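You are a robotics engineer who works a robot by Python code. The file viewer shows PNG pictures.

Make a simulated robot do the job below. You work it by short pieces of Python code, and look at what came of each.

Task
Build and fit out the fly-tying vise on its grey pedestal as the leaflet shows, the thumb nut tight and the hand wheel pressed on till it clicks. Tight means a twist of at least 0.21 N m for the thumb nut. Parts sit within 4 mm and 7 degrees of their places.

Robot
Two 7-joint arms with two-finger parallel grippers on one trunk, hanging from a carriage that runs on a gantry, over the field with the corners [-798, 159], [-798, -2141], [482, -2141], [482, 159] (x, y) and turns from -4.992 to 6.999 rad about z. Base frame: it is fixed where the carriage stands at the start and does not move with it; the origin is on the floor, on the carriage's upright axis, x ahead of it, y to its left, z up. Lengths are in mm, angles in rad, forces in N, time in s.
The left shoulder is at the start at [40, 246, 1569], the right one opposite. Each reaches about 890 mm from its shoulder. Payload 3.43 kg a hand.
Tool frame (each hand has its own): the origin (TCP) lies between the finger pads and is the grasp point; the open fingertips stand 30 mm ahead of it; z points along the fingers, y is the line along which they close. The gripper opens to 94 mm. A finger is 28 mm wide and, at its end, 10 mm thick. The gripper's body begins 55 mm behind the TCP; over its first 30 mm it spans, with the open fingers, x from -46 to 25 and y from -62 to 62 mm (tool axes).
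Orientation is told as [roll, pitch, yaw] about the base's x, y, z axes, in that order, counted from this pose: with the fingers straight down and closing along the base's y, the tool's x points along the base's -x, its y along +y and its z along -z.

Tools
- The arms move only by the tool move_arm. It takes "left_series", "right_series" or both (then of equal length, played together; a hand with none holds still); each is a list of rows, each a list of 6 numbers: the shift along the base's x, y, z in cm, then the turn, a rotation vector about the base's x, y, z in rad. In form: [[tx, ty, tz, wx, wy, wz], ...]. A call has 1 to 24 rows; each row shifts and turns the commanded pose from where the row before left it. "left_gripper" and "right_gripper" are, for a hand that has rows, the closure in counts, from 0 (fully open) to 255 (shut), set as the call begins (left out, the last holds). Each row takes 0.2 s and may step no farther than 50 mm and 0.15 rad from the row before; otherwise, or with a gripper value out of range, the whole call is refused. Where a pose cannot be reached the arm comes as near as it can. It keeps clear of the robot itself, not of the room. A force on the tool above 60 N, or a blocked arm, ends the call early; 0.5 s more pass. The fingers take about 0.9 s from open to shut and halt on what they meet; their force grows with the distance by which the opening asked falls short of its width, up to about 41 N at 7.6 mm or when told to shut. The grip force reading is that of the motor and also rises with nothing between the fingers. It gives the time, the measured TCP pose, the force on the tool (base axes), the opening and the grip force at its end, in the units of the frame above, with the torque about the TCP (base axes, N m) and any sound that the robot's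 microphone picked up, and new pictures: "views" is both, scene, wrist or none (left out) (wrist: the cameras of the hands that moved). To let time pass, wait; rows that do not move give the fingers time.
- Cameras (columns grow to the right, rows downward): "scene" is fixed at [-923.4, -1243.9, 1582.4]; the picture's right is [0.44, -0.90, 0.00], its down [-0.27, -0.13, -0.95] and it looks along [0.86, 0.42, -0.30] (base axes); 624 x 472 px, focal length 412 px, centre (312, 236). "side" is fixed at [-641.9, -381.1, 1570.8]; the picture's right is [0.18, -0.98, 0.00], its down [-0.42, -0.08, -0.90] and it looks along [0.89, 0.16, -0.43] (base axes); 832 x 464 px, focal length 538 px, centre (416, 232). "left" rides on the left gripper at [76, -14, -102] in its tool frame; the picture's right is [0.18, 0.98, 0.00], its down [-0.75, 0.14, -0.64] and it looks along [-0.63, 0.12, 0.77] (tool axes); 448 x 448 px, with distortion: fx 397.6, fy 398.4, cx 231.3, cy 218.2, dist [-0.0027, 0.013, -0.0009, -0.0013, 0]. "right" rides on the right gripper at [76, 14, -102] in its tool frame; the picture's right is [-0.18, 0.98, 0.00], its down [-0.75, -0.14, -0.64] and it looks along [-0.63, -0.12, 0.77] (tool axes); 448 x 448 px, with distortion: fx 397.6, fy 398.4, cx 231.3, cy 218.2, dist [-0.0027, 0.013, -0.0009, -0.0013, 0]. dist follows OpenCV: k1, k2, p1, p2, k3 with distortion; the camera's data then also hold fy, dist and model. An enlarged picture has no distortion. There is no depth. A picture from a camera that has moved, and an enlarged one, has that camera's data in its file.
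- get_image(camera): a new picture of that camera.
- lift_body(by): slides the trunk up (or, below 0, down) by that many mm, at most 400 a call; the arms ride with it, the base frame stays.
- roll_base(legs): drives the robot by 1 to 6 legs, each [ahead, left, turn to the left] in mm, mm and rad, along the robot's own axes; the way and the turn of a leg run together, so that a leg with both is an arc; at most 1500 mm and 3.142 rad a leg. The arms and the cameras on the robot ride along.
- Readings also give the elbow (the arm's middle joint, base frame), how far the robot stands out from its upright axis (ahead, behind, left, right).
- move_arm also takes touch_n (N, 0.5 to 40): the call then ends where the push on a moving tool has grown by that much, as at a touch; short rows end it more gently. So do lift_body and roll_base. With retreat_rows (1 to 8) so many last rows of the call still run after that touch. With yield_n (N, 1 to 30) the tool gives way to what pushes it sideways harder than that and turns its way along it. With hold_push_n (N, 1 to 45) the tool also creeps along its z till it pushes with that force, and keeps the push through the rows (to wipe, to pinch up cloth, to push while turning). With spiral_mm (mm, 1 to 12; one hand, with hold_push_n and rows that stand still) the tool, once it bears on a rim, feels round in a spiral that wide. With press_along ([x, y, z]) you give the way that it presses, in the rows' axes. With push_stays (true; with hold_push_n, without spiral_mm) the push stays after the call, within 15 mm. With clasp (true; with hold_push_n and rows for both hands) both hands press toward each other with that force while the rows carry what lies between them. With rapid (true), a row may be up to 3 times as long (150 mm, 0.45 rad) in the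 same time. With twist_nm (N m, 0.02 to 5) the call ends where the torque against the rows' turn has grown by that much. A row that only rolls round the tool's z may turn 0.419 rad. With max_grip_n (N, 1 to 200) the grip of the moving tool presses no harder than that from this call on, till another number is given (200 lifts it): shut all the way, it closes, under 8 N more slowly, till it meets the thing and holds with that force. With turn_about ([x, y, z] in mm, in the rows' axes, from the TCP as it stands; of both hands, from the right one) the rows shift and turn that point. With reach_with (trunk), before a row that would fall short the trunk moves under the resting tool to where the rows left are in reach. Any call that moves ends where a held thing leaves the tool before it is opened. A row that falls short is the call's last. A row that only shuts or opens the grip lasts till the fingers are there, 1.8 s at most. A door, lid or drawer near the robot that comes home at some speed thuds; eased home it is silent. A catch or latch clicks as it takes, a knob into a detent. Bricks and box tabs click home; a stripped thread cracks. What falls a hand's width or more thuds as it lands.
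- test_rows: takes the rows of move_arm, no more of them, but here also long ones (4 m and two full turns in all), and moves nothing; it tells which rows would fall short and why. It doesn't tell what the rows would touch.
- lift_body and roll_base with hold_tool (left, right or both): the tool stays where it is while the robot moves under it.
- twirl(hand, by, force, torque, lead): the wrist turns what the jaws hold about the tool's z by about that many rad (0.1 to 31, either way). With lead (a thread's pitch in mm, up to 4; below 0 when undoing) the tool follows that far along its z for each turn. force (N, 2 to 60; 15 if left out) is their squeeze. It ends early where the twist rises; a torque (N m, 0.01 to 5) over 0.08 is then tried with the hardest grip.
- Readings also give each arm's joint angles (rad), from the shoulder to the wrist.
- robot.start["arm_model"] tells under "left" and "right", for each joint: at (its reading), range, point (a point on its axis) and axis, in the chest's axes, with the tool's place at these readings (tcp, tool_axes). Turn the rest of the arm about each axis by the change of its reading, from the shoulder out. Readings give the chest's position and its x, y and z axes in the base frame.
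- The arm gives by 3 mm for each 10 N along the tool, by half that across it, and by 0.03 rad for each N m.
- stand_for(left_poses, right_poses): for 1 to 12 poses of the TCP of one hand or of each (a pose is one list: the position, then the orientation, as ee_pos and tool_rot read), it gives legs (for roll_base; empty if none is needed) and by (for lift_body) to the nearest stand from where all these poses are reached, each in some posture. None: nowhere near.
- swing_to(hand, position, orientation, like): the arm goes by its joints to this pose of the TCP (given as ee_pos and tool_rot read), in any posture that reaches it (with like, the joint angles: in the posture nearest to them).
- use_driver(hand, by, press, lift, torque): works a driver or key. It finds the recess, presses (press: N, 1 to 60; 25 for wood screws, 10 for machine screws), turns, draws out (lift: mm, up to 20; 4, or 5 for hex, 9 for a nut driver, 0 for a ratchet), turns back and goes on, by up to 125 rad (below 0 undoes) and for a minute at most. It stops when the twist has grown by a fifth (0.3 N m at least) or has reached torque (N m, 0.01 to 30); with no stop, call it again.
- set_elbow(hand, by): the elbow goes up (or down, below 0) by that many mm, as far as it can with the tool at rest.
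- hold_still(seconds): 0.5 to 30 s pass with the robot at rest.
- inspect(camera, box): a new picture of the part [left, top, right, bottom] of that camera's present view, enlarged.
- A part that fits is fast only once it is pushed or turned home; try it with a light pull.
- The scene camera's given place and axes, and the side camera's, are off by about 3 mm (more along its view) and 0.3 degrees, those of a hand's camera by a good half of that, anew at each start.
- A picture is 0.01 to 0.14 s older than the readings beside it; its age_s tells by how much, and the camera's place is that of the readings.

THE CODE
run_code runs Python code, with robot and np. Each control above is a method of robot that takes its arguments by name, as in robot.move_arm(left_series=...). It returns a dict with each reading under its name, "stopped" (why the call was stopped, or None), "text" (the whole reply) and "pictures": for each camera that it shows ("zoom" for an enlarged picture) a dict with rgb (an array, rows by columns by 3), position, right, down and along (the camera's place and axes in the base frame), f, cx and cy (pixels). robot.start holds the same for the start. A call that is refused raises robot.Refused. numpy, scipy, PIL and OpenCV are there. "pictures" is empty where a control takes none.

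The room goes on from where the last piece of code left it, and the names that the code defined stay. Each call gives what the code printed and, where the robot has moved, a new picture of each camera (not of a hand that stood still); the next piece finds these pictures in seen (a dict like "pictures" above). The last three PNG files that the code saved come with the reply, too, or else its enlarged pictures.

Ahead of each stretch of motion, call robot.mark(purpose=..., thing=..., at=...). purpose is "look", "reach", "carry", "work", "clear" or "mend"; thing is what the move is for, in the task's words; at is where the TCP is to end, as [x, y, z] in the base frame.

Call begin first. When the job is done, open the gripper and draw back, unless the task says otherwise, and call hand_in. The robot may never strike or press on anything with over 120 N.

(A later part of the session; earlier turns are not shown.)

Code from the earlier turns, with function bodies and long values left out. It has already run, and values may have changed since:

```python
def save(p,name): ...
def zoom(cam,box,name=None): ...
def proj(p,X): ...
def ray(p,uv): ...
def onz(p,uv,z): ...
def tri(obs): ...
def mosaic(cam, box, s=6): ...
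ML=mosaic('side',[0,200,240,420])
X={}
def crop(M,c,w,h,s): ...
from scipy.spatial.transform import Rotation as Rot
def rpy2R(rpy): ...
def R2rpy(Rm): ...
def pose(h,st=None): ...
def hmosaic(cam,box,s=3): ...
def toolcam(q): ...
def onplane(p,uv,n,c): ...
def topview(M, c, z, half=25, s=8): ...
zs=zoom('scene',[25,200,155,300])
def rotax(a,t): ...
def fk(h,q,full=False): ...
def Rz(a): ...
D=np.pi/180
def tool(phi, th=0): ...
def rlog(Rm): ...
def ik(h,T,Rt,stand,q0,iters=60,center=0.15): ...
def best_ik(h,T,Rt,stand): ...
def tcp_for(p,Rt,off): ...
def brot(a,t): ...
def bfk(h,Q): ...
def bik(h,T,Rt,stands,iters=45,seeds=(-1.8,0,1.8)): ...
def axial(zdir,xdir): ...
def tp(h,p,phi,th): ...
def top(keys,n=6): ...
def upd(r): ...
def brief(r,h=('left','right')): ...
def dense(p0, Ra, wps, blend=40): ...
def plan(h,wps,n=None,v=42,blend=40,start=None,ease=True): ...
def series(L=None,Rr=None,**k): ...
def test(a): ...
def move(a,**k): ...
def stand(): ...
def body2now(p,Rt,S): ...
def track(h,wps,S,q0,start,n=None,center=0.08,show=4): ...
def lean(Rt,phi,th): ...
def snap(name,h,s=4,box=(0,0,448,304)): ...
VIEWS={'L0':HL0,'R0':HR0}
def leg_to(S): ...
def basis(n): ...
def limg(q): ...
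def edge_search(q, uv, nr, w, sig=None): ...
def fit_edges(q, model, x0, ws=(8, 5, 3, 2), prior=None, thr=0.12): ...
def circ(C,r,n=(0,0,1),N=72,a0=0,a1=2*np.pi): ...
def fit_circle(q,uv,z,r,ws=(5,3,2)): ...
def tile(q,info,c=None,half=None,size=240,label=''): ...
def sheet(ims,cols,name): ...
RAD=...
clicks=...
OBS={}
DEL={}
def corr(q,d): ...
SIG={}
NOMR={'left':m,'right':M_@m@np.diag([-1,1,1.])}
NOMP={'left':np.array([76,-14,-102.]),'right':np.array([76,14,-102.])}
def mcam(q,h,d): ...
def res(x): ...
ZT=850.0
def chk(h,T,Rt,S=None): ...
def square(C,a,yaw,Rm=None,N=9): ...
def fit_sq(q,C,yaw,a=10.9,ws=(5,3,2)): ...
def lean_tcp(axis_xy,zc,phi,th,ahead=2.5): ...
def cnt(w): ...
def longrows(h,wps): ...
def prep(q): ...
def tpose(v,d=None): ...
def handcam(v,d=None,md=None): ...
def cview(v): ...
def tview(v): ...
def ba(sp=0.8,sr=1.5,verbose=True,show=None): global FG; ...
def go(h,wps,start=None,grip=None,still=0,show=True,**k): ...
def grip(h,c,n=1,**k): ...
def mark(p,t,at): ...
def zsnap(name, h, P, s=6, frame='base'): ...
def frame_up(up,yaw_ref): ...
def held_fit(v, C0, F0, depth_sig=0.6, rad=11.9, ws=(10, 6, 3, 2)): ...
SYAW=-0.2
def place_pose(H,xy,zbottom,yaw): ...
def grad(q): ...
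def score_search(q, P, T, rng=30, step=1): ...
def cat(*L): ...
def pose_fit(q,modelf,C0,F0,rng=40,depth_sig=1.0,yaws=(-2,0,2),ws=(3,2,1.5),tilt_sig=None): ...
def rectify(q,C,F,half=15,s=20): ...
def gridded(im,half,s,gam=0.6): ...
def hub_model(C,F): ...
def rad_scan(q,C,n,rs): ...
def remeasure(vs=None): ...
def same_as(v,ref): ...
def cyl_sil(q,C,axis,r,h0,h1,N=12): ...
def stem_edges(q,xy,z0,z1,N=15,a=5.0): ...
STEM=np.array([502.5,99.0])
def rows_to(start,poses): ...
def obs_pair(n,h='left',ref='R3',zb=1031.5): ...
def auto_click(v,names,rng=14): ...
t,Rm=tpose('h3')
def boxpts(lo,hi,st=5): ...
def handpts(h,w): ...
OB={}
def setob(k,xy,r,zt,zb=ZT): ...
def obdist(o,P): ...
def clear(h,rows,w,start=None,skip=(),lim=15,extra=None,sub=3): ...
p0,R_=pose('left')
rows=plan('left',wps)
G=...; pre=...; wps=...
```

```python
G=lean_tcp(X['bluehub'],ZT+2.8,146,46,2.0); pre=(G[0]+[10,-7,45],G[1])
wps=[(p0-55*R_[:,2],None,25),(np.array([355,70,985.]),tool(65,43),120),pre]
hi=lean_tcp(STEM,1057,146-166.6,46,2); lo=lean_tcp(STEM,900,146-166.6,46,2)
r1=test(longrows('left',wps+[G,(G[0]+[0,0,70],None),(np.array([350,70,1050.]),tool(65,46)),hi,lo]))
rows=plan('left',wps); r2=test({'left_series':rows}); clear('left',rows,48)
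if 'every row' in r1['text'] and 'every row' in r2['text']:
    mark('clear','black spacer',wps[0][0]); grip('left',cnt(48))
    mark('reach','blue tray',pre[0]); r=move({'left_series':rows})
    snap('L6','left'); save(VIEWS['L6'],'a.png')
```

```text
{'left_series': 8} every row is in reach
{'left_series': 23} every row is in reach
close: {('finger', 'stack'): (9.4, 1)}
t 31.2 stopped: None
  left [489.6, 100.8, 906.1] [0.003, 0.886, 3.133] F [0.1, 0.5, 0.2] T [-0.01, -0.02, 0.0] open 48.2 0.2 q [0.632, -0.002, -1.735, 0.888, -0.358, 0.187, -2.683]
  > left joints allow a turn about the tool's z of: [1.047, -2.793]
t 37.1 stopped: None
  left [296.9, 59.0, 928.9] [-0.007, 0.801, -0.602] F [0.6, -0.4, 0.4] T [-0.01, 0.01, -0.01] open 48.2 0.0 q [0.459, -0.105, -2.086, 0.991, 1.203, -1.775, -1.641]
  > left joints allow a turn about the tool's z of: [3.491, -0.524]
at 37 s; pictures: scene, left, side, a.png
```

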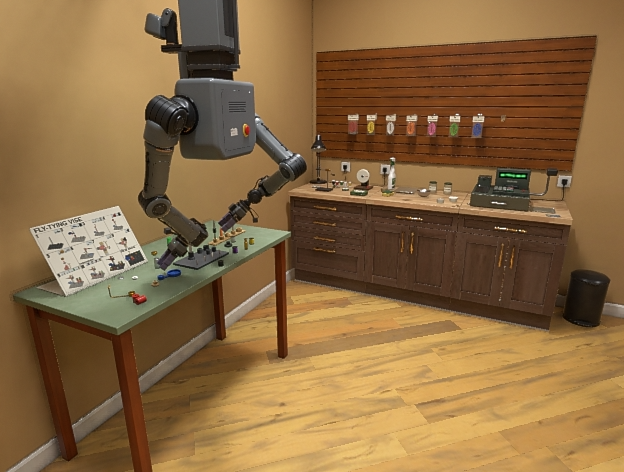

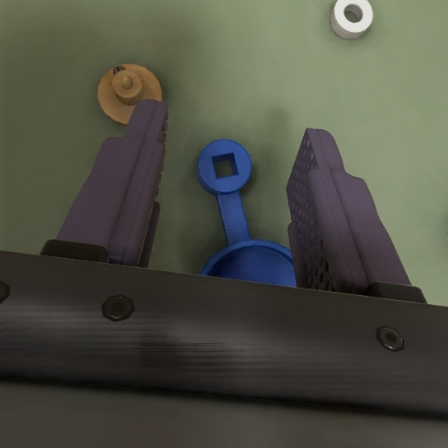

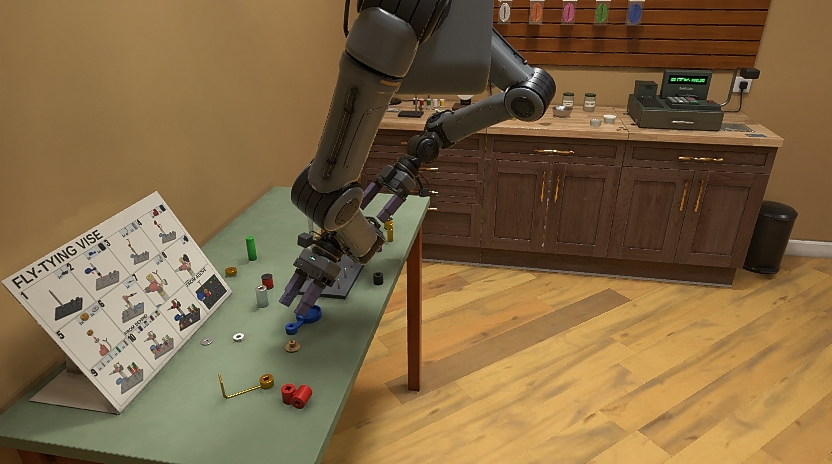

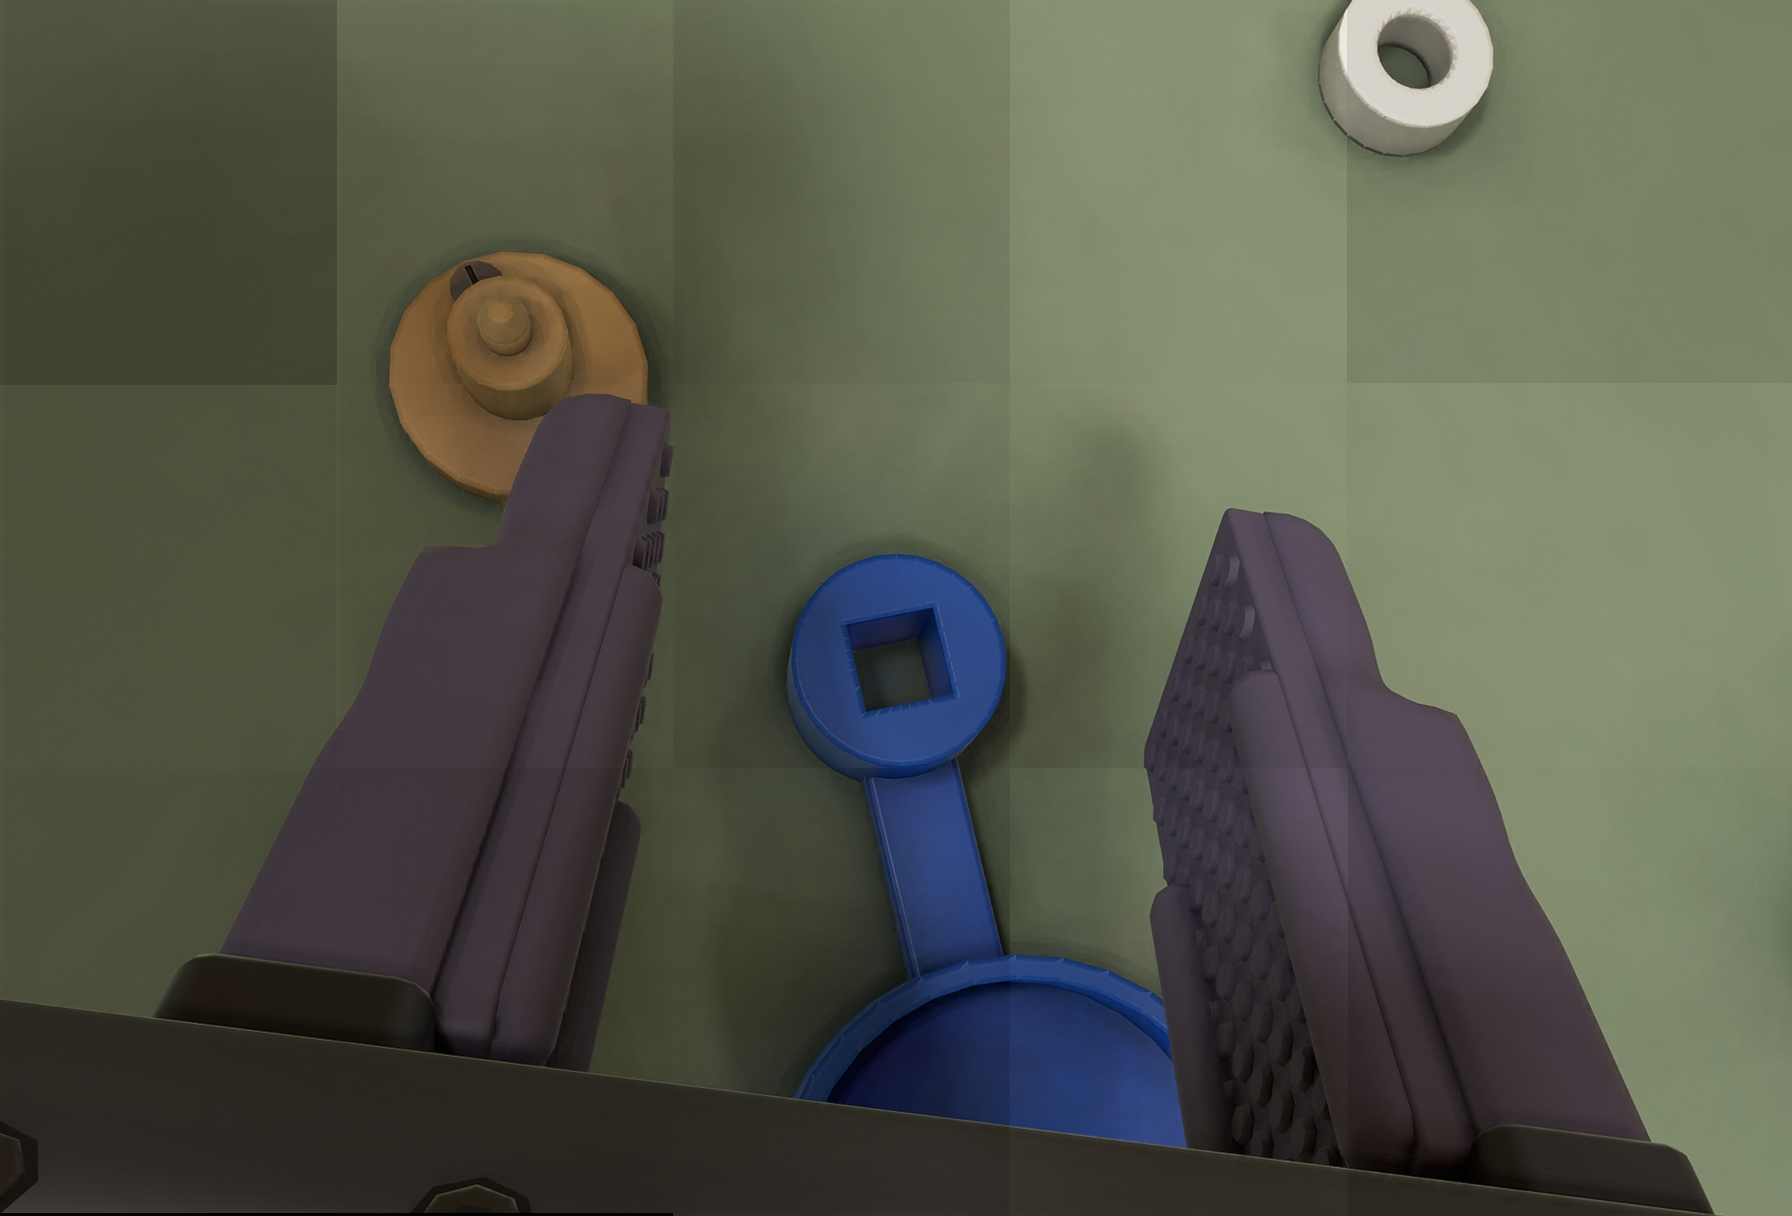

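```python
def soft(h,wps,start=None,tail=(5,2.5,1),d=(0,0,-1),n=None,v=42):
    # path that ends with a few short rows along d
    d=np.array(d,float); d/=np.linalg.norm(d); last=wps[-1]
    w=list(wps[:-1])+[(np.array(last[0])-d*sum(tail),last[1])]
    rows=plan(h,w,start=start,n=n,v=v)
    return rows+[[float(x) for x in np.r_[d*s/10,0,0,0]] for s in tail]
auto_click('L6',['bluehub','ring'],20); clicks['L6']['peg']=(502,313)
remeasure(['L6']); ba(show=['L6']); print(X['bluehub'],X['ring'],tpose('L6')[0],pre[0])
G=lean_tcp(X['bluehub'],ZT+2.8,146,46,2.0)
rows=soft('left',[G],start=tpose('L6'),n=3,tail=(4,1.5)); r1=test({'left_series':rows}); clear('left',rows,48,start=tpose('L6'))
if 'every row' in r1['text']:
    mark('reach','blue tray',G[0]); move({'left_series':rows}); grip('left',255)
    zsnap('h4','left',X['bluehub'],5); t,Rm=tpose('h4'); C0=Rm.T@(X['bluehub']-t); F0=Rm.T@Rz(-13.4*D)
    C,F,info=pose_fit(tview('h4'),hub_model,C0,F0); print(C,info['d'],info['rot'],info['inl'])
    sheet([tile(VIEWS['h4'],info,size=600)],1,'a.png')
```

```text
mounts [-1.13 -0.07  1.04  0.59 -1.8  -1.24] [-0.26  1.88  0.02  0.37 -1.2  -1.27] [13.83  0.88 29.94]
L6 [ 0.22 -0.62 -0.16 -0.52 -0.05 -0.06] rms 0.87 {}
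[277.82  74.05 865.27] [230.9  177.77 857.27] [297.9   58.33 928.75] [296.08  61.44 928.71]
{'left_series': 5} every row is in reach
close: {('finger', 'bluehub'): (10.7, 2), ('finger', 'peg'): (4.6, 5), ('finger', 'table'): (2.8, 5)}
t 38.4 stopped: None
  left [285.7, 68.7, 882.8] [0.001, 0.805, -0.592] F [0.6, -0.1, -0.7] T [0.0, -0.02, 0.02] open 48.2 0.0 q [0.311, -0.127, -1.845, 0.782, 1.004, -1.482, -1.557]
  > left joints allow a turn about the tool's z of: [3.316, 0.0]
t 39.5 stopped: None
  left [285.3, 69.1, 882.6] [0.002, 0.805, -0.593] F [0.3, 0.2, 0.5] T [0.03, -0.04, 0.02] open 24.3 40.8 q [0.311, -0.127, -1.841, 0.782, 1.002, -1.48, -1.555]
  > left joints allow a turn about the tool's z of: [3.316, 0.0]
[-5.83 -0.15 20.45] [-0.33  0.82 -0.73] [-0.    0.   -0.48] 0.7119565217391305
at 40 s; pictures: scene, left, side, a.png
```

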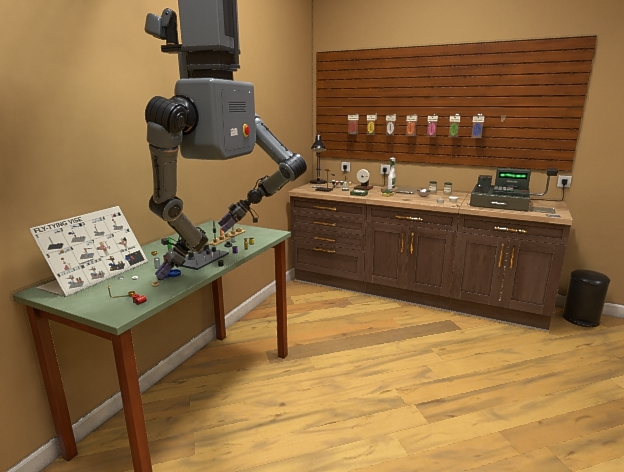

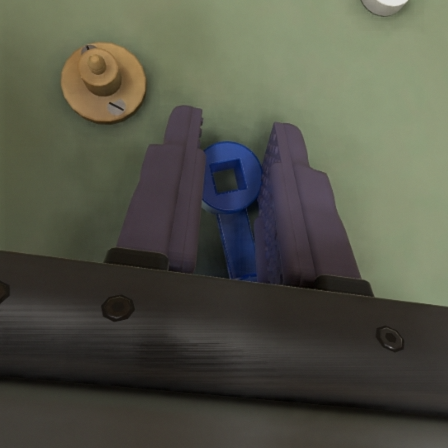

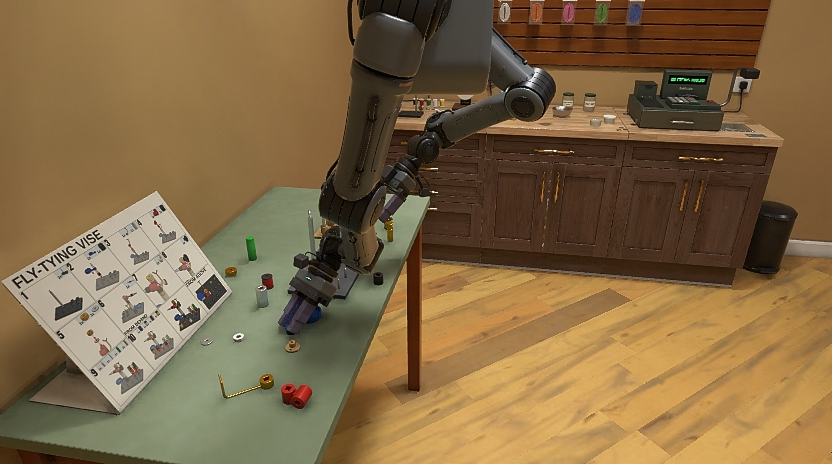

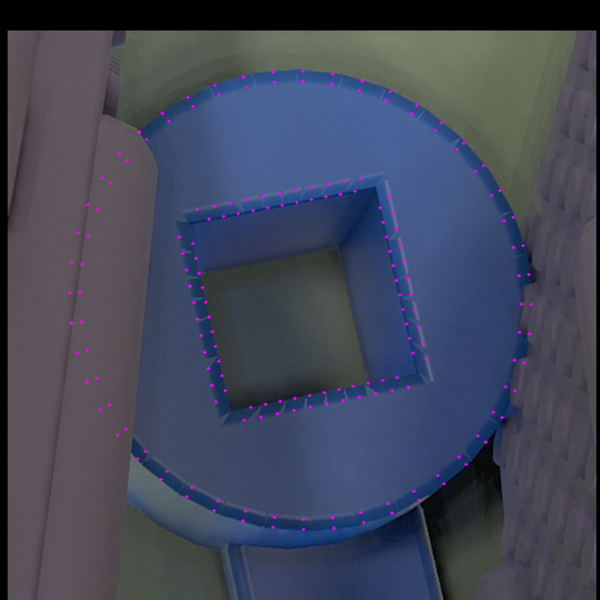

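```python
HELD=dict(C=C,F=F,H=15.2); STEM=np.array([502.6,99.05])
def cylpts(c,r,z0,z1):
    a=np.linspace(0,2*np.pi,20,endpoint=False); return np.vstack([np.stack([c[0]+r*np.cos(a),c[1]+r*np.sin(a),np.full(20,z)],1) for z in np.linspace(z0,z1,3)])
extra=np.vstack([cylpts((0,0),13,-15,0),cylpts((66,0),30,-15,-3)])@F.T+C
hi=place_pose(HELD,STEM,1053,180+SYAW); print(hi[0],R2rpy(hi[1]))
st=tpose('h4')
wps=[(st[0]+[0,0,45],None,35),(np.array([365,75,1050.]),tool(65,46),150),(hi[0]+[-25,0,28],hi[1],30),hi]
rows=soft('left',wps,start=st,tail=(3,1.2),n=22); r1=test({'left_series':rows}); clear('left',rows,26,start=st,extra=extra,skip=('bluehub','bluetray'))
```

```text
[ 492.53  102.65 1086.58] [0.   0.8  2.79]
{'left_series': 24} every row is in reach
close: {('held', 'table'): (14.9, 1), ('finger', 'stem'): (9.0, 24), ('held', 'stem'): (7.2, 24)}
at 40 s; pictures: scene, side
```

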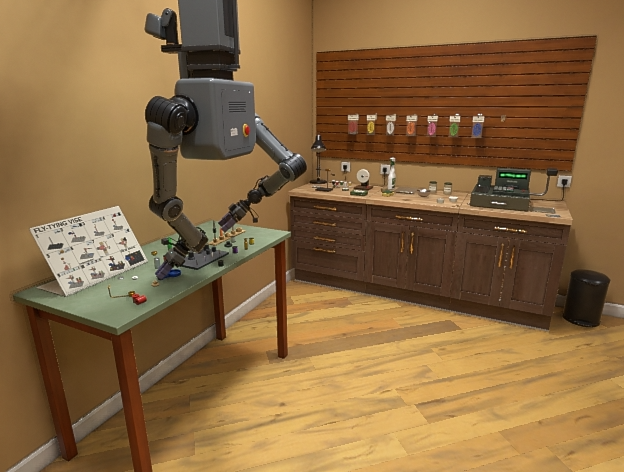

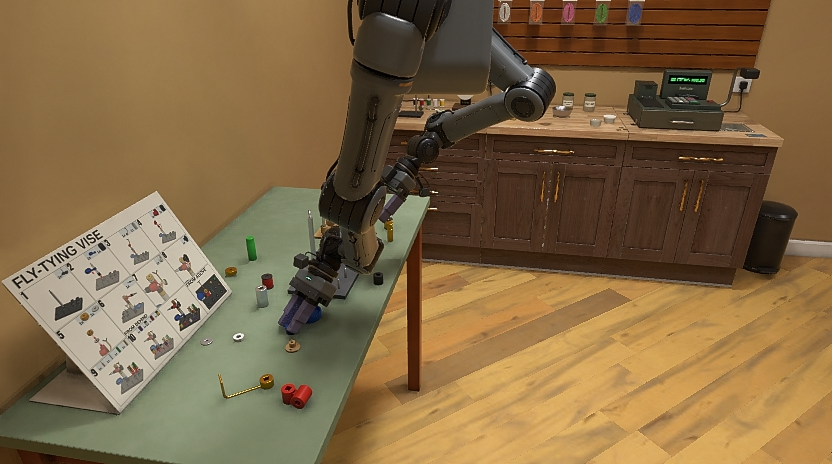

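```python
for k in('bluehub','bluetray'): OB.pop(k)
mark('carry','blue tray',hi[0]); move({'left_series':rows})
NV=[7]
def look_stem(h,lm=('cup_green','cup_orange','cup_grey','cup_brass','purple','black2'),H=None,obs='R3',model=hub_model):
    global HELD
    n=NV[0]; NV[0]+=1; v=h[0].upper()+str(n); snap(v,h)
    zsnap('h'+v,h,HELD['C'],5,'tool')
    auto_click(v,lm,22); remeasure([v])
    for k in list(OBS[v]):
        if SIG[v,k]>1: del OBS[v][k]; del clicks[v][k]
    ba(show=[v]); print('landmarks',list(OBS[v]))
    t,Rm=tpose(v); C,F,info=pose_fit(tview('h'+v),model,HELD['C'],HELD['F'],rng=25,depth_sig=0.4); print('in hand',C,info['d'],info['rot'],round(info['inl'],2))
    HELD=dict(HELD,C=C,F=F); top_=t+Rm@C; Fw=Rm@F; bot=top_-HELD['H']*Fw[:,2]
    print('bottom',bot,'tilt deg',Fw[:2,2]/D,'yaw',np.arctan2(Fw[1,0],Fw[0,0])/D)
    q=same_as('h'+v,v); ims=[tile(q,dict(mod=np.vstack([info['mod'],proj(q,circ([STEM[0],STEM[1],1048.65],2.0,N=24)[0])])),size=600)]
    if obs:
        o='right' if h=='left' else 'left'; zsnap('o'+v,o,bot,6); qr=same_as('o'+v,obs)
        m=np.vstack([proj(qr,circ(bot,13,Fw[:,2],40)[0]),proj(qr,cyl_sil(qr,bot,Fw[:,2],13,0,HELD['H'],6)[0]),proj(qr,stem_edges(qr,STEM,1015,1028,4,4.7)[0])])
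        ims.append(tile(qr,dict(mod=m),size=600,c=(224,224),half=224))
    sheet(ims,len(ims),'a.png'); return v,bot,Fw
v,bot,Fw=look_stem('left')
```

```text
t 44.6 stopped: None
  left [491.1, 101.9, 1086.7] [0.007, 0.803, 2.796] F [0.4, 0.0, -0.3] T [0.02, 0.01, 0.03] open 24.3 41.0 q [1.3, 0.01, -2.133, 1.477, -0.326, 0.248, -2.154]
  > left joints allow a turn about the tool's z of: [1.222, -5.934]
mounts [-1.07 -0.09  1.06  0.47 -2.3  -1.28] [-0.25  1.88 -0.02  0.41 -1.26 -1.31] [13.84  0.88 29.91]
L7 [-1.03  0.46 -0.1   0.24  0.89  0.07] rms 0.27 {}
landmarks ['cup_green', 'cup_orange', 'cup_grey', 'cup_brass', 'black2']
in hand [-5.72 -0.11 20.56] [-0.13  0.1   0.01] [ 0.   -0.    0.12] 0.79
bottom [ 501.18   99.04 1053.09] tilt deg [0.22 0.17] yaw -179.84488855700195
at 45 s; pictures: scene, left, side, a.png
```

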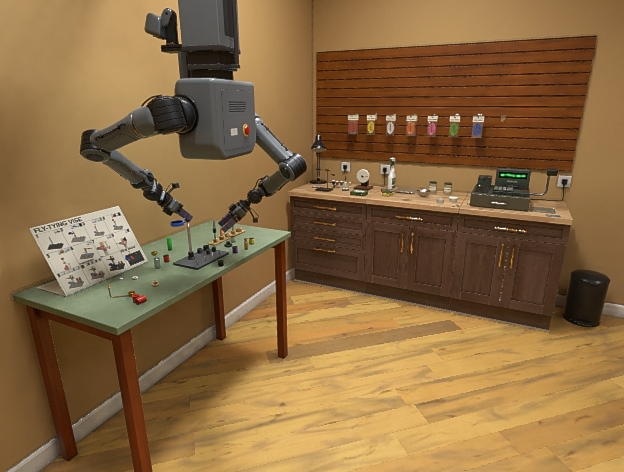

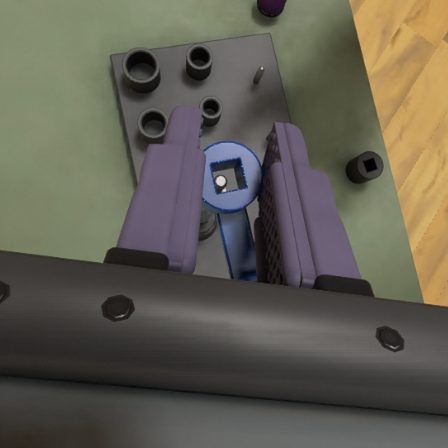

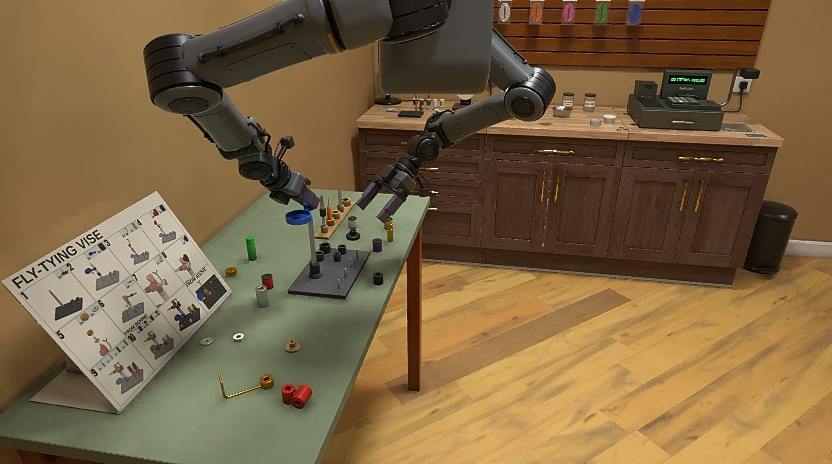

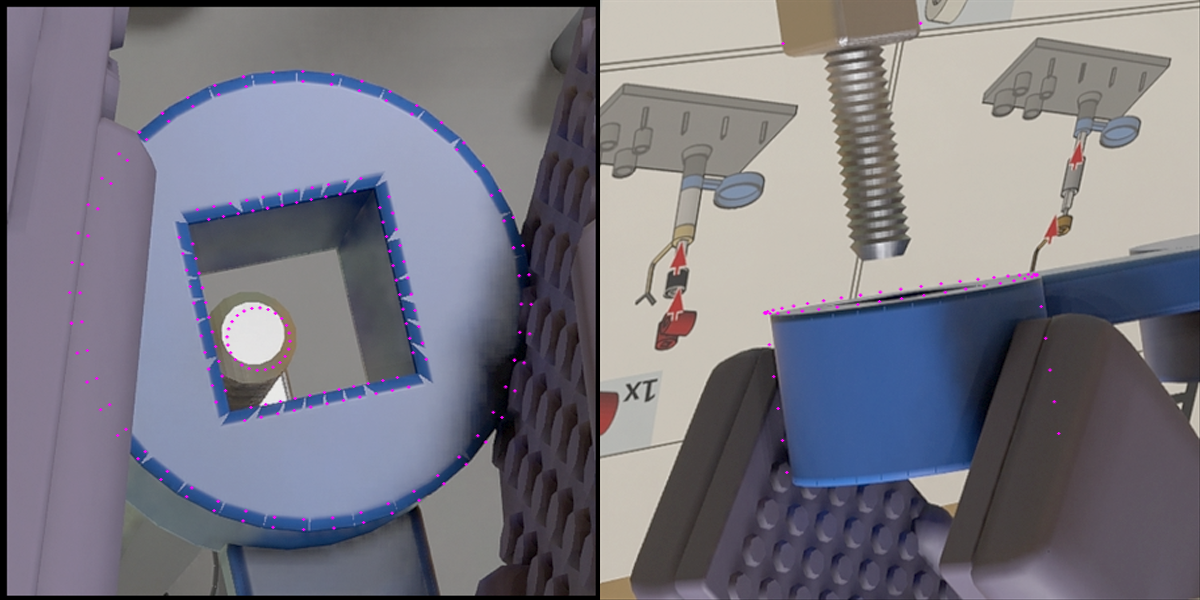

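```python
def stud_xy(v):
    q=same_as('h'+v,v); P=np.array([STEM[0],STEM[1],1048.65]); sh,sc=score_search(q,*circ(P,2.0,N=40),rng=14)
    u,rr,i3=fit_circle(q,proj(q,P)+sh,1048.65,2.0,ws=(3,2)); s=onz(q,u,1048.65); print('stud',s,round(rr,2),i3['inl']); return s[:2]
def slide_rows(h,v,sxy,yaw,zseat,over=1.5):
    st=tpose(v); zb=(st[0]+st[1]@HELD['C'])[2]-HELD['H']
    zs=[zb-2,zb-5,1036,1031,1028,1025]; n=int(np.ceil((1025-(zseat+5))/14)); zs+=list(np.linspace(1025,zseat+5,n+1)[1:])+[zseat+2,zseat,zseat-over]
    return rows_to(st,[place_pose(HELD,sxy,z,yaw) for z in zs])
s=stud_xy(v)
rows=slide_rows('left',v,s,180+SYAW,897.0); print(rows[0],len(rows)); r1=test({'left_series':rows}); clear('left',rows,26,start=tpose(v),skip=('stack',))
mark('carry','blue tray',place_pose(HELD,s,897,180+SYAW)[0]); r=move({'left_series':rows},touch_n=6)
```

```text
stud [ 503.03   99.31 1048.65] 1.99 1.0
[0.17491193123214543, 0.023750237022196075, -0.20286402709962204, 0.0029032031949411375, -0.003873436072391969, -0.006203475754426643] 18
{'left_series': 18} every row is in reach
close: {('finger', 'stem'): (5.6, 4), ('cam', 'stem'): (9.6, 18)}
t 52.1 stopped: stopped in row 18 (left hand): the force on the tool changed by as much as was asked; the commanded pose now lies on the row's line, as far along as the tool got
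  left [493.0, 102.8, 932.4] [0.0, 0.806, 2.781] F [-2.6, -1.0, 1.6] T [-0.03, 0.07, 0.0] open 24.3 41.1 q [0.944, -0.187, -2.276, 0.846, -0.227, 0.473, -2.356]
  > left joints allow a turn about the tool's z of: [0.873, -4.014]
  > stopped in row 18 (left hand): the force on the tool changed by as much as was asked; the commanded pose now lies on the row's line, as far along as the tool got
at 52 s; pictures: scene, left, side
```

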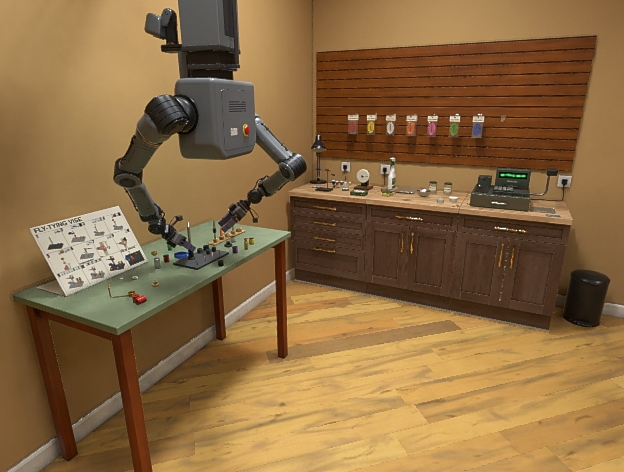

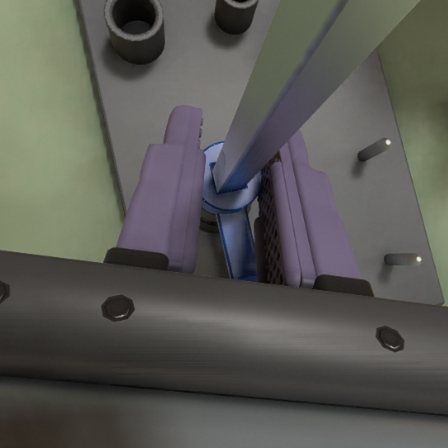

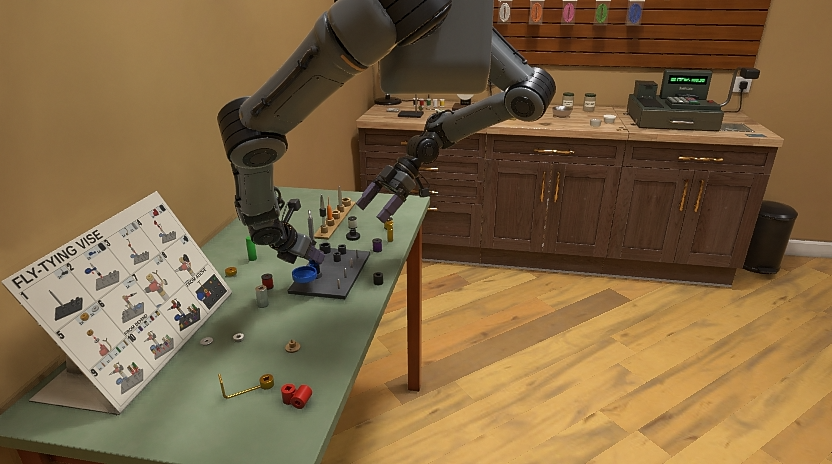

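```python
setob('stack',STEM,13,914); setob('tray',STEM-[66,0],30,911,898)
def retreat_and_reach(h,wps,w,thing0,thing1,w_open=48,skip=(),do=True,tail=(4,1.5),lim=12):
    rows=soft(h,wps,tail=tail); r1=test({h+'_series':rows}); clear(h,rows,w,skip=skip,lim=lim)
    if 'every row' in r1['text'] and do:
        mark('clear',thing0,wps[0][0]); grip(h,cnt(w_open))
        mark('reach',thing1,wps[-1][0]); k={h+'_gripper':cnt(w)} if w!=w_open else {}
        return move({h+'_series':rows},**k)
G=lean_tcp(X['silver'],871,38,46,2.5); pre=(G[0]+[-6,-5,48],G[1])
p0,R_=pose('left')
wps=[(p0-60*R_[:,2],None,30),pre]
hi=lean_tcp(STEM,1074,-12,46,2.5); lo=lean_tcp(STEM,935,-12,46,2.5)
r1=test(longrows('left',wps+[G,(G[0]+[0,0,70],None),hi,lo]))
if 'every row' in r1['text']:
    retreat_and_reach('left',wps,48,'blue tray','silver sleeve')
    snap('L8','left'); save(VIEWS['L8'],'a.png')
```

```text
{'left_series': 6} every row is in reach
{'left_series': 13} every row is in reach
close: {('finger', 'stack'): (10.9, 1)}
t 52.9 stopped: None
  left [495.2, 103.7, 933.5] [0.0, 0.806, 2.781] F [0.1, -0.3, 0.0] T [-0.01, -0.01, -0.01] open 48.2 0.0 q [0.944, -0.19, -2.274, 0.841, -0.229, 0.475, -2.356]
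  > left joints allow a turn about the tool's z of: [0.873, -4.014]
t 55.8 stopped: None
  left [354.6, 172.2, 950.8] [0.002, 0.801, -2.479] F [0.4, 0.2, -0.8] T [0.02, 0.01, -0.02] open 48.2 0.1 q [0.803, 0.358, -1.932, 1.4, 0.059, -0.318, -2.094]
  > left joints allow a turn about the tool's z of: [1.396, -4.887]
at 56 s; pictures: scene, left, side, a.png
```

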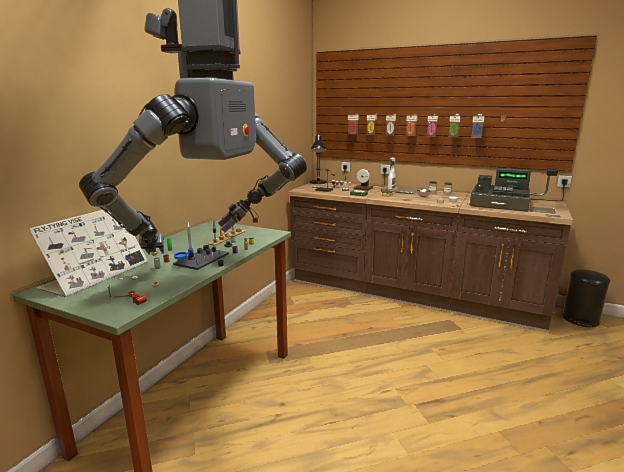

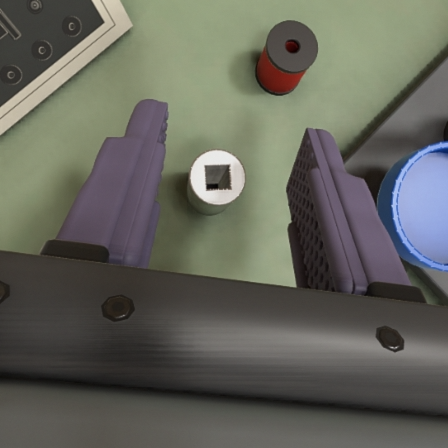

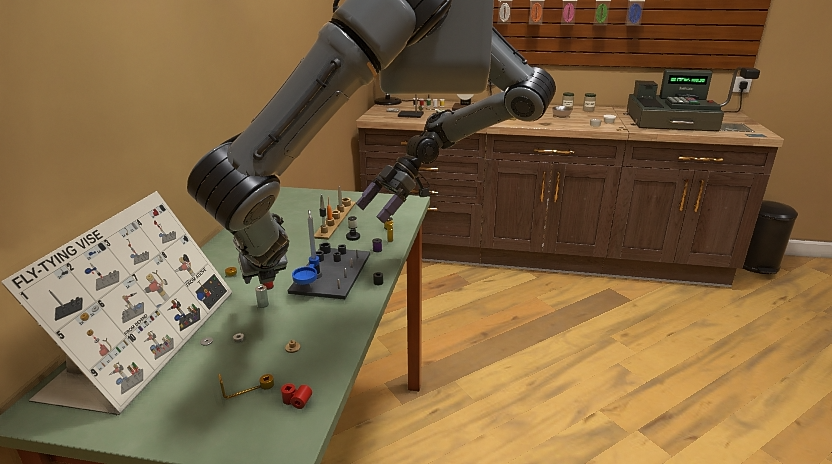

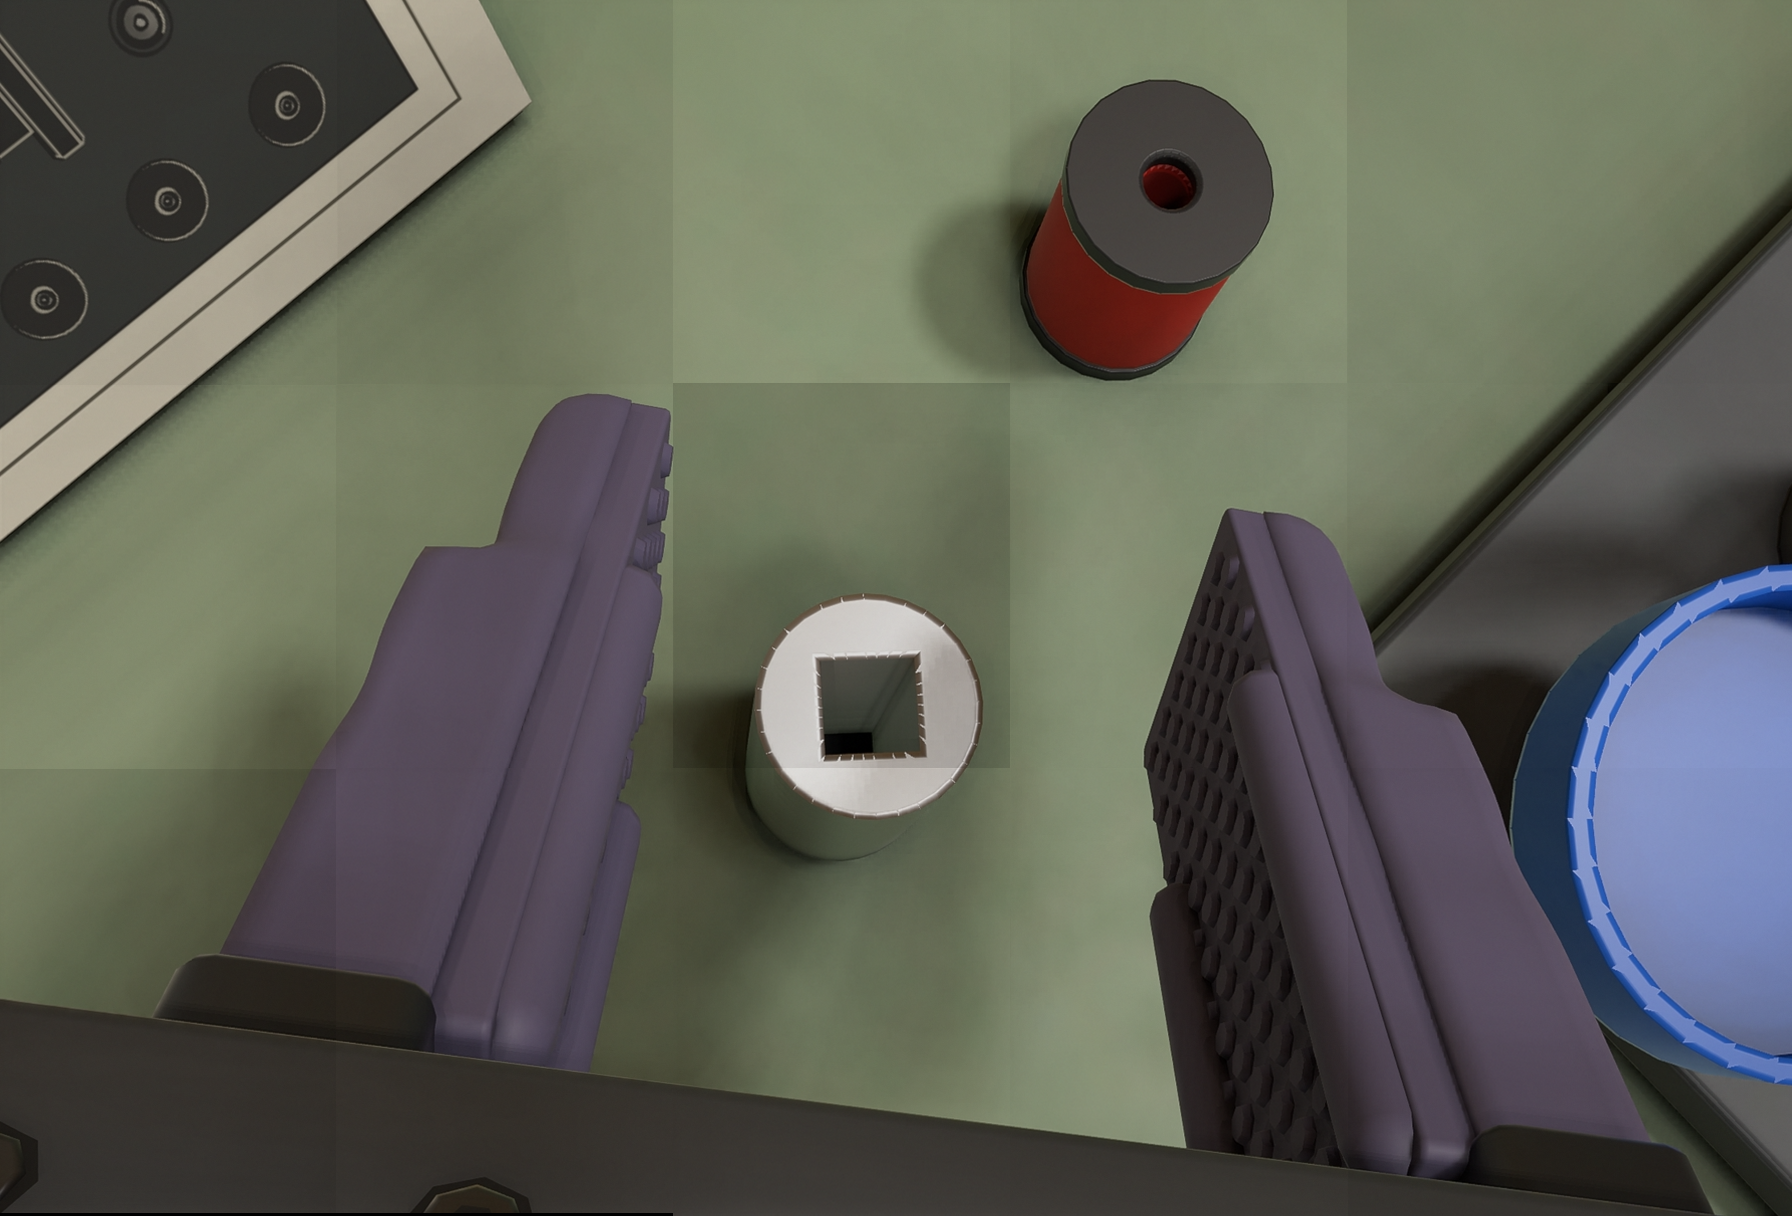

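```python
ZT=849.2
def locate(v,lm,rng=22,extra=None):
    auto_click(v,lm,rng)
    if extra: clicks[v].update(extra)
    remeasure([v])
    for k in list(OBS[v]):
        if SIG[v,k]>1 and k in RAD: del OBS[v][k]; del clicks[v][k]
    ba(show=[v]); print('landmarks',list(OBS[v]),'tool',tpose(v)[0])
def take_hub(h,v,key,G,yaw,H,thing,n=3):
    global HELD
    rows=soft(h,[G],start=tpose(v),n=n,tail=(4,1.5)); r1=test({h+'_series':rows}); clear(h,rows,48,start=tpose(v),lim=8)
    assert 'every row' in r1['text']
    mark('reach',thing,G[0]); move({h+'_series':rows}); grip(h,255)
    w='g'+v; zsnap(w,h,X[key],5); t,Rm=tpose(w); C0=Rm.T@(X[key]-t); F0=Rm.T@Rz(yaw*D)
    C,F,info=pose_fit(tview(w),hub_model,C0,F0); print(C,info['d'],info['rot'],info['inl'])
    HELD=dict(C=C,F=F,H=H); sheet([tile(VIEWS[w],info,size=500)],1,'b.png'); OB.pop(key,None); return tpose(w)
locate('L8',['silver','redspool']); print(X['silver'])
G=lean_tcp(X['silver'],870.5,38,46,2.5)
st=take_hub('left','L8','silver',G,49.7,48.0,'silver sleeve')
STEM=np.array([502.8,99.15])
hi=place_pose(HELD,STEM,1053,SYAW)
wps=[(st[0]+[0,0,90],None,60),(hi[0]+[-35,20,22],hi[1],30),hi]
extra=cylpts((0,0),13,-48,0)@HELD['F'].T+HELD['C']
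rows=soft('left',wps,start=st,tail=(3,1.2),v=36); r1=test({'left_series':rows}); clear('left',rows,26,start=st,extra=extra)
```

```text
mounts [-1.07 -0.08  1.12  0.52 -2.46 -1.32] [-0.25  1.86  0.03  0.33 -1.36 -1.37] [13.83  0.87 29.93]
L8 [ 0.49 -0.07 -0.48 -0.08  0.25  0.19] rms 0.12 {}
landmarks ['silver', 'redspool'] tool [355.59 172.74 950.52]
[368.08 184.18 897.66]
{'left_series': 5} every row is in reach
close: {}
t 57.1 stopped: None
  left [360.6, 178.6, 900.5] [-0.007, 0.807, -2.478] F [-0.1, -1.0, -0.6] T [0.04, 0.0, 0.01] open 48.2 0.1 q [0.717, 0.25, -1.944, 1.152, 0.122, -0.201, -2.112]
  > left joints allow a turn about the tool's z of: [1.396, -4.538]
t 58.1 stopped: None
  left [360.7, 178.6, 900.5] [-0.007, 0.807, -2.478] F [0.2, 0.5, 0.4] T [-0.01, -0.02, 0.01] open 24.5 40.9 q [0.717, 0.25, -1.944, 1.152, 0.122, -0.201, -2.112]
  > left joints allow a turn about the tool's z of: [1.396, -4.538]
[ 4.4  -0.1   8.88] [ 0.65 -0.45  0.25] [ 0.   0.  -0.9] 0.6684782608695652
{'left_series': 15} every row is in reach
close: {('held', 'table'): (5.6, 1), ('held', 'stem'): (6.9, 15)}
at 58 s; pictures: scene, left, side, b.png
```

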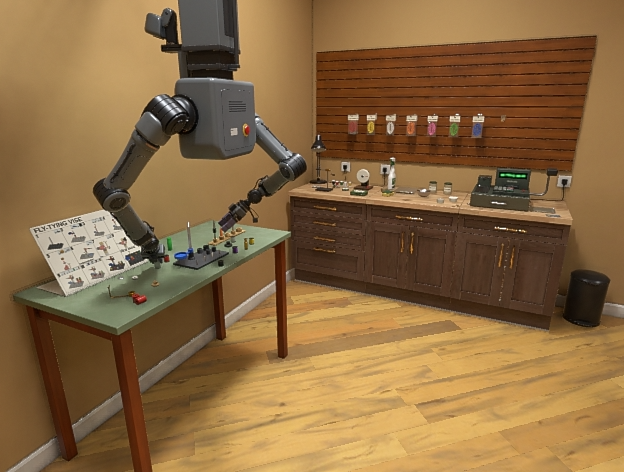

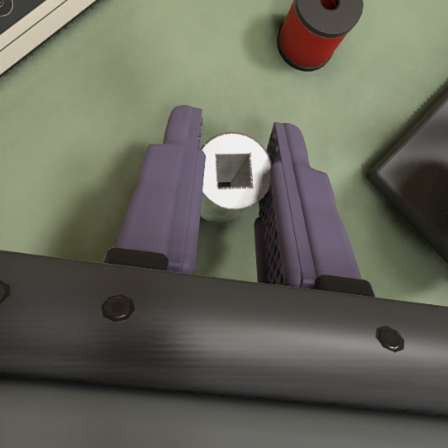

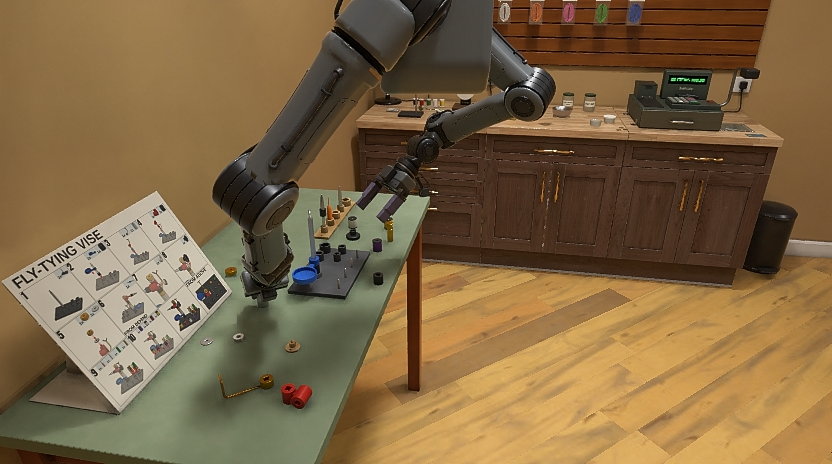

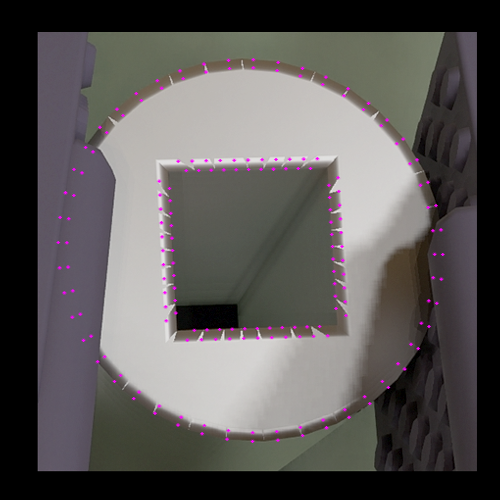

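```python
def flat(H):
    up=H['F'][:,2].copy(); up[1]=0; return dict(H,F=frame_up(up,H['F'][:,0]))
HELD=flat(HELD); hi=place_pose(HELD,STEM,1053,SYAW)
wps=[(st[0]+[0,0,90],None,60),(hi[0]+[-35,20,22],hi[1],30),hi]
rows=soft('left',wps,start=st,tail=(3,1.2),v=36)
mark('carry','silver sleeve',hi[0]); move({'left_series':rows})
NV[0]=9
v,bot,Fw=look_stem('left')
```

```text
t 61.5 stopped: None
  left [492.4, 101.0, 1102.5] [0.003, 0.813, 2.958] F [-0.5, 0.8, -0.4] T [0.0, -0.01, -0.02] open 24.5 41.1 q [1.182, 0.127, -1.937, 1.587, -0.45, 0.037, -2.164]
  > left joints allow a turn about the tool's z of: [1.222, -5.934]
mounts [-1.03 -0.07  1.11  0.54 -2.73 -1.23] [-0.25  1.87 -0.    0.37 -1.34 -1.37] [13.84  0.87 29.9 ]
L9 [-0.54  0.38 -0.09  0.51  0.6  -0.58] rms 0.14 {}
landmarks ['cup_green', 'cup_orange', 'cup_grey', 'purple', 'black2']
in hand [ 4.39 -0.1   8.96] [ 0.05 -0.01 -0.06] [-0.   0.   0.3] 0.6
bottom [ 501.95   99.85 1051.49] tilt deg [-0.25  0.18] yaw 0.07424676899393759
at 62 s; pictures: scene, left, side, a.png
```

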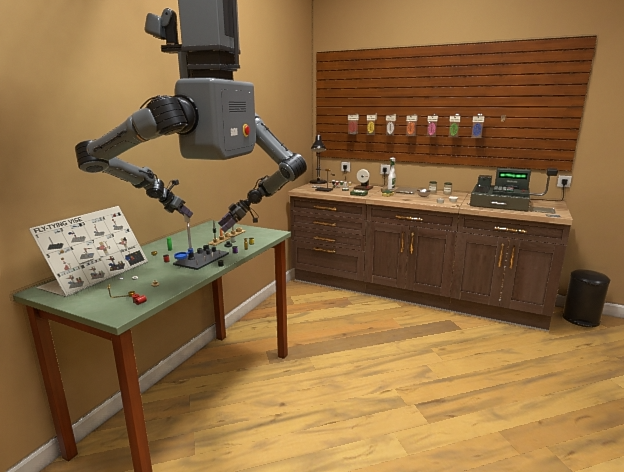

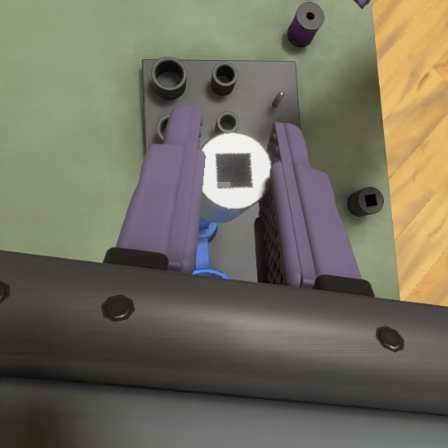

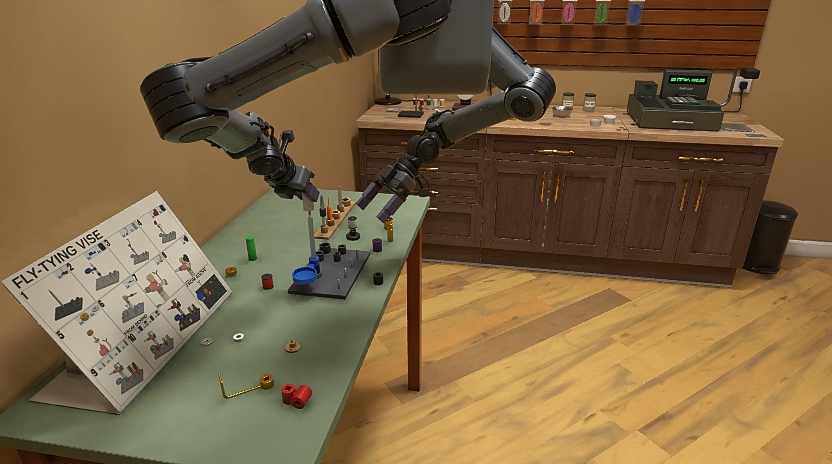

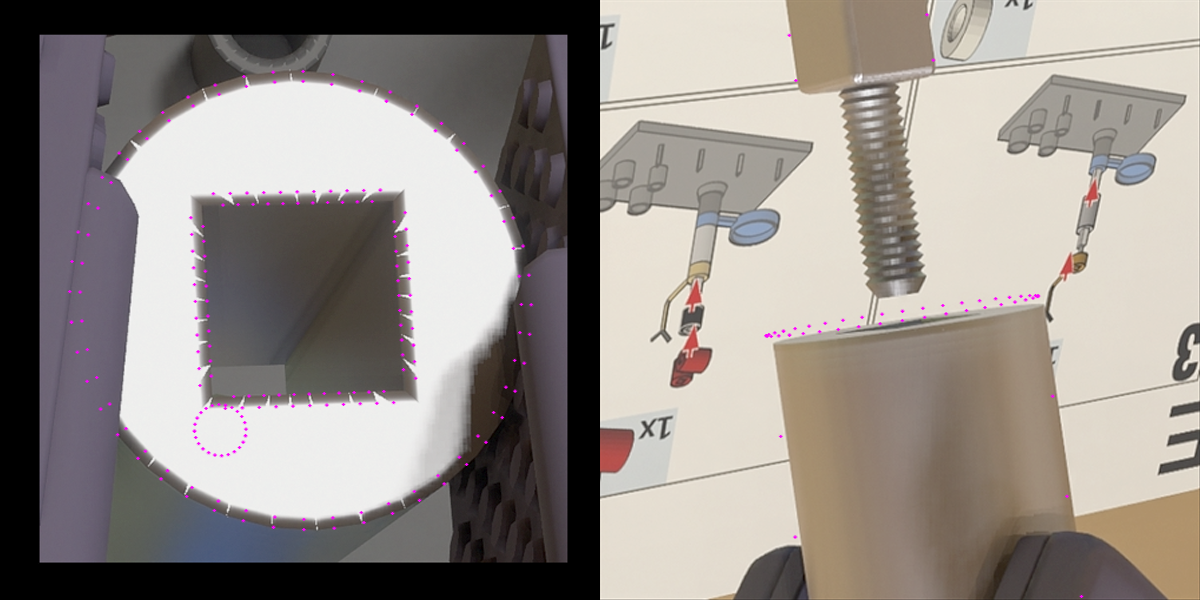

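```python
SL=np.array([503.05,99.33])
rows=slide_rows('left',v,SL,SYAW,913.5,over=2); print(rows[0],len(rows)); r1=test({'left_series':rows}); clear('left',rows,26,start=tpose(v),skip=('stack',))
mark('carry','silver sleeve',place_pose(HELD,SL,914,SYAW)[0]); r=move({'left_series':rows},touch_n=6)
t,Rm=pose('left'); print('top of sleeve',t+Rm@HELD['C'])
```

```text
[0.1324498509807654, -0.06318004495406626, -0.1954176704540032, 0.003161431826490668, 0.0043243013214792625, -0.004779666934105014] 17
{'left_series': 17} every row is in reach
close: {('finger', 'stem'): (5.7, 17)}
t 68.0 stopped: None
  left [494.1, 101.4, 965.7] [-0.008, 0.809, 2.94] F [-0.2, -1.0, 2.8] T [-0.01, -0.03, 0.02] open 24.5 41.1 q [0.949, -0.021, -2.07, 1.131, -0.304, 0.199, -2.365]
  > left joints allow a turn about the tool's z of: [1.047, -4.538]
top of sleeve [503.45  99.66 962.69]
at 68 s; pictures: scene, left, side
```

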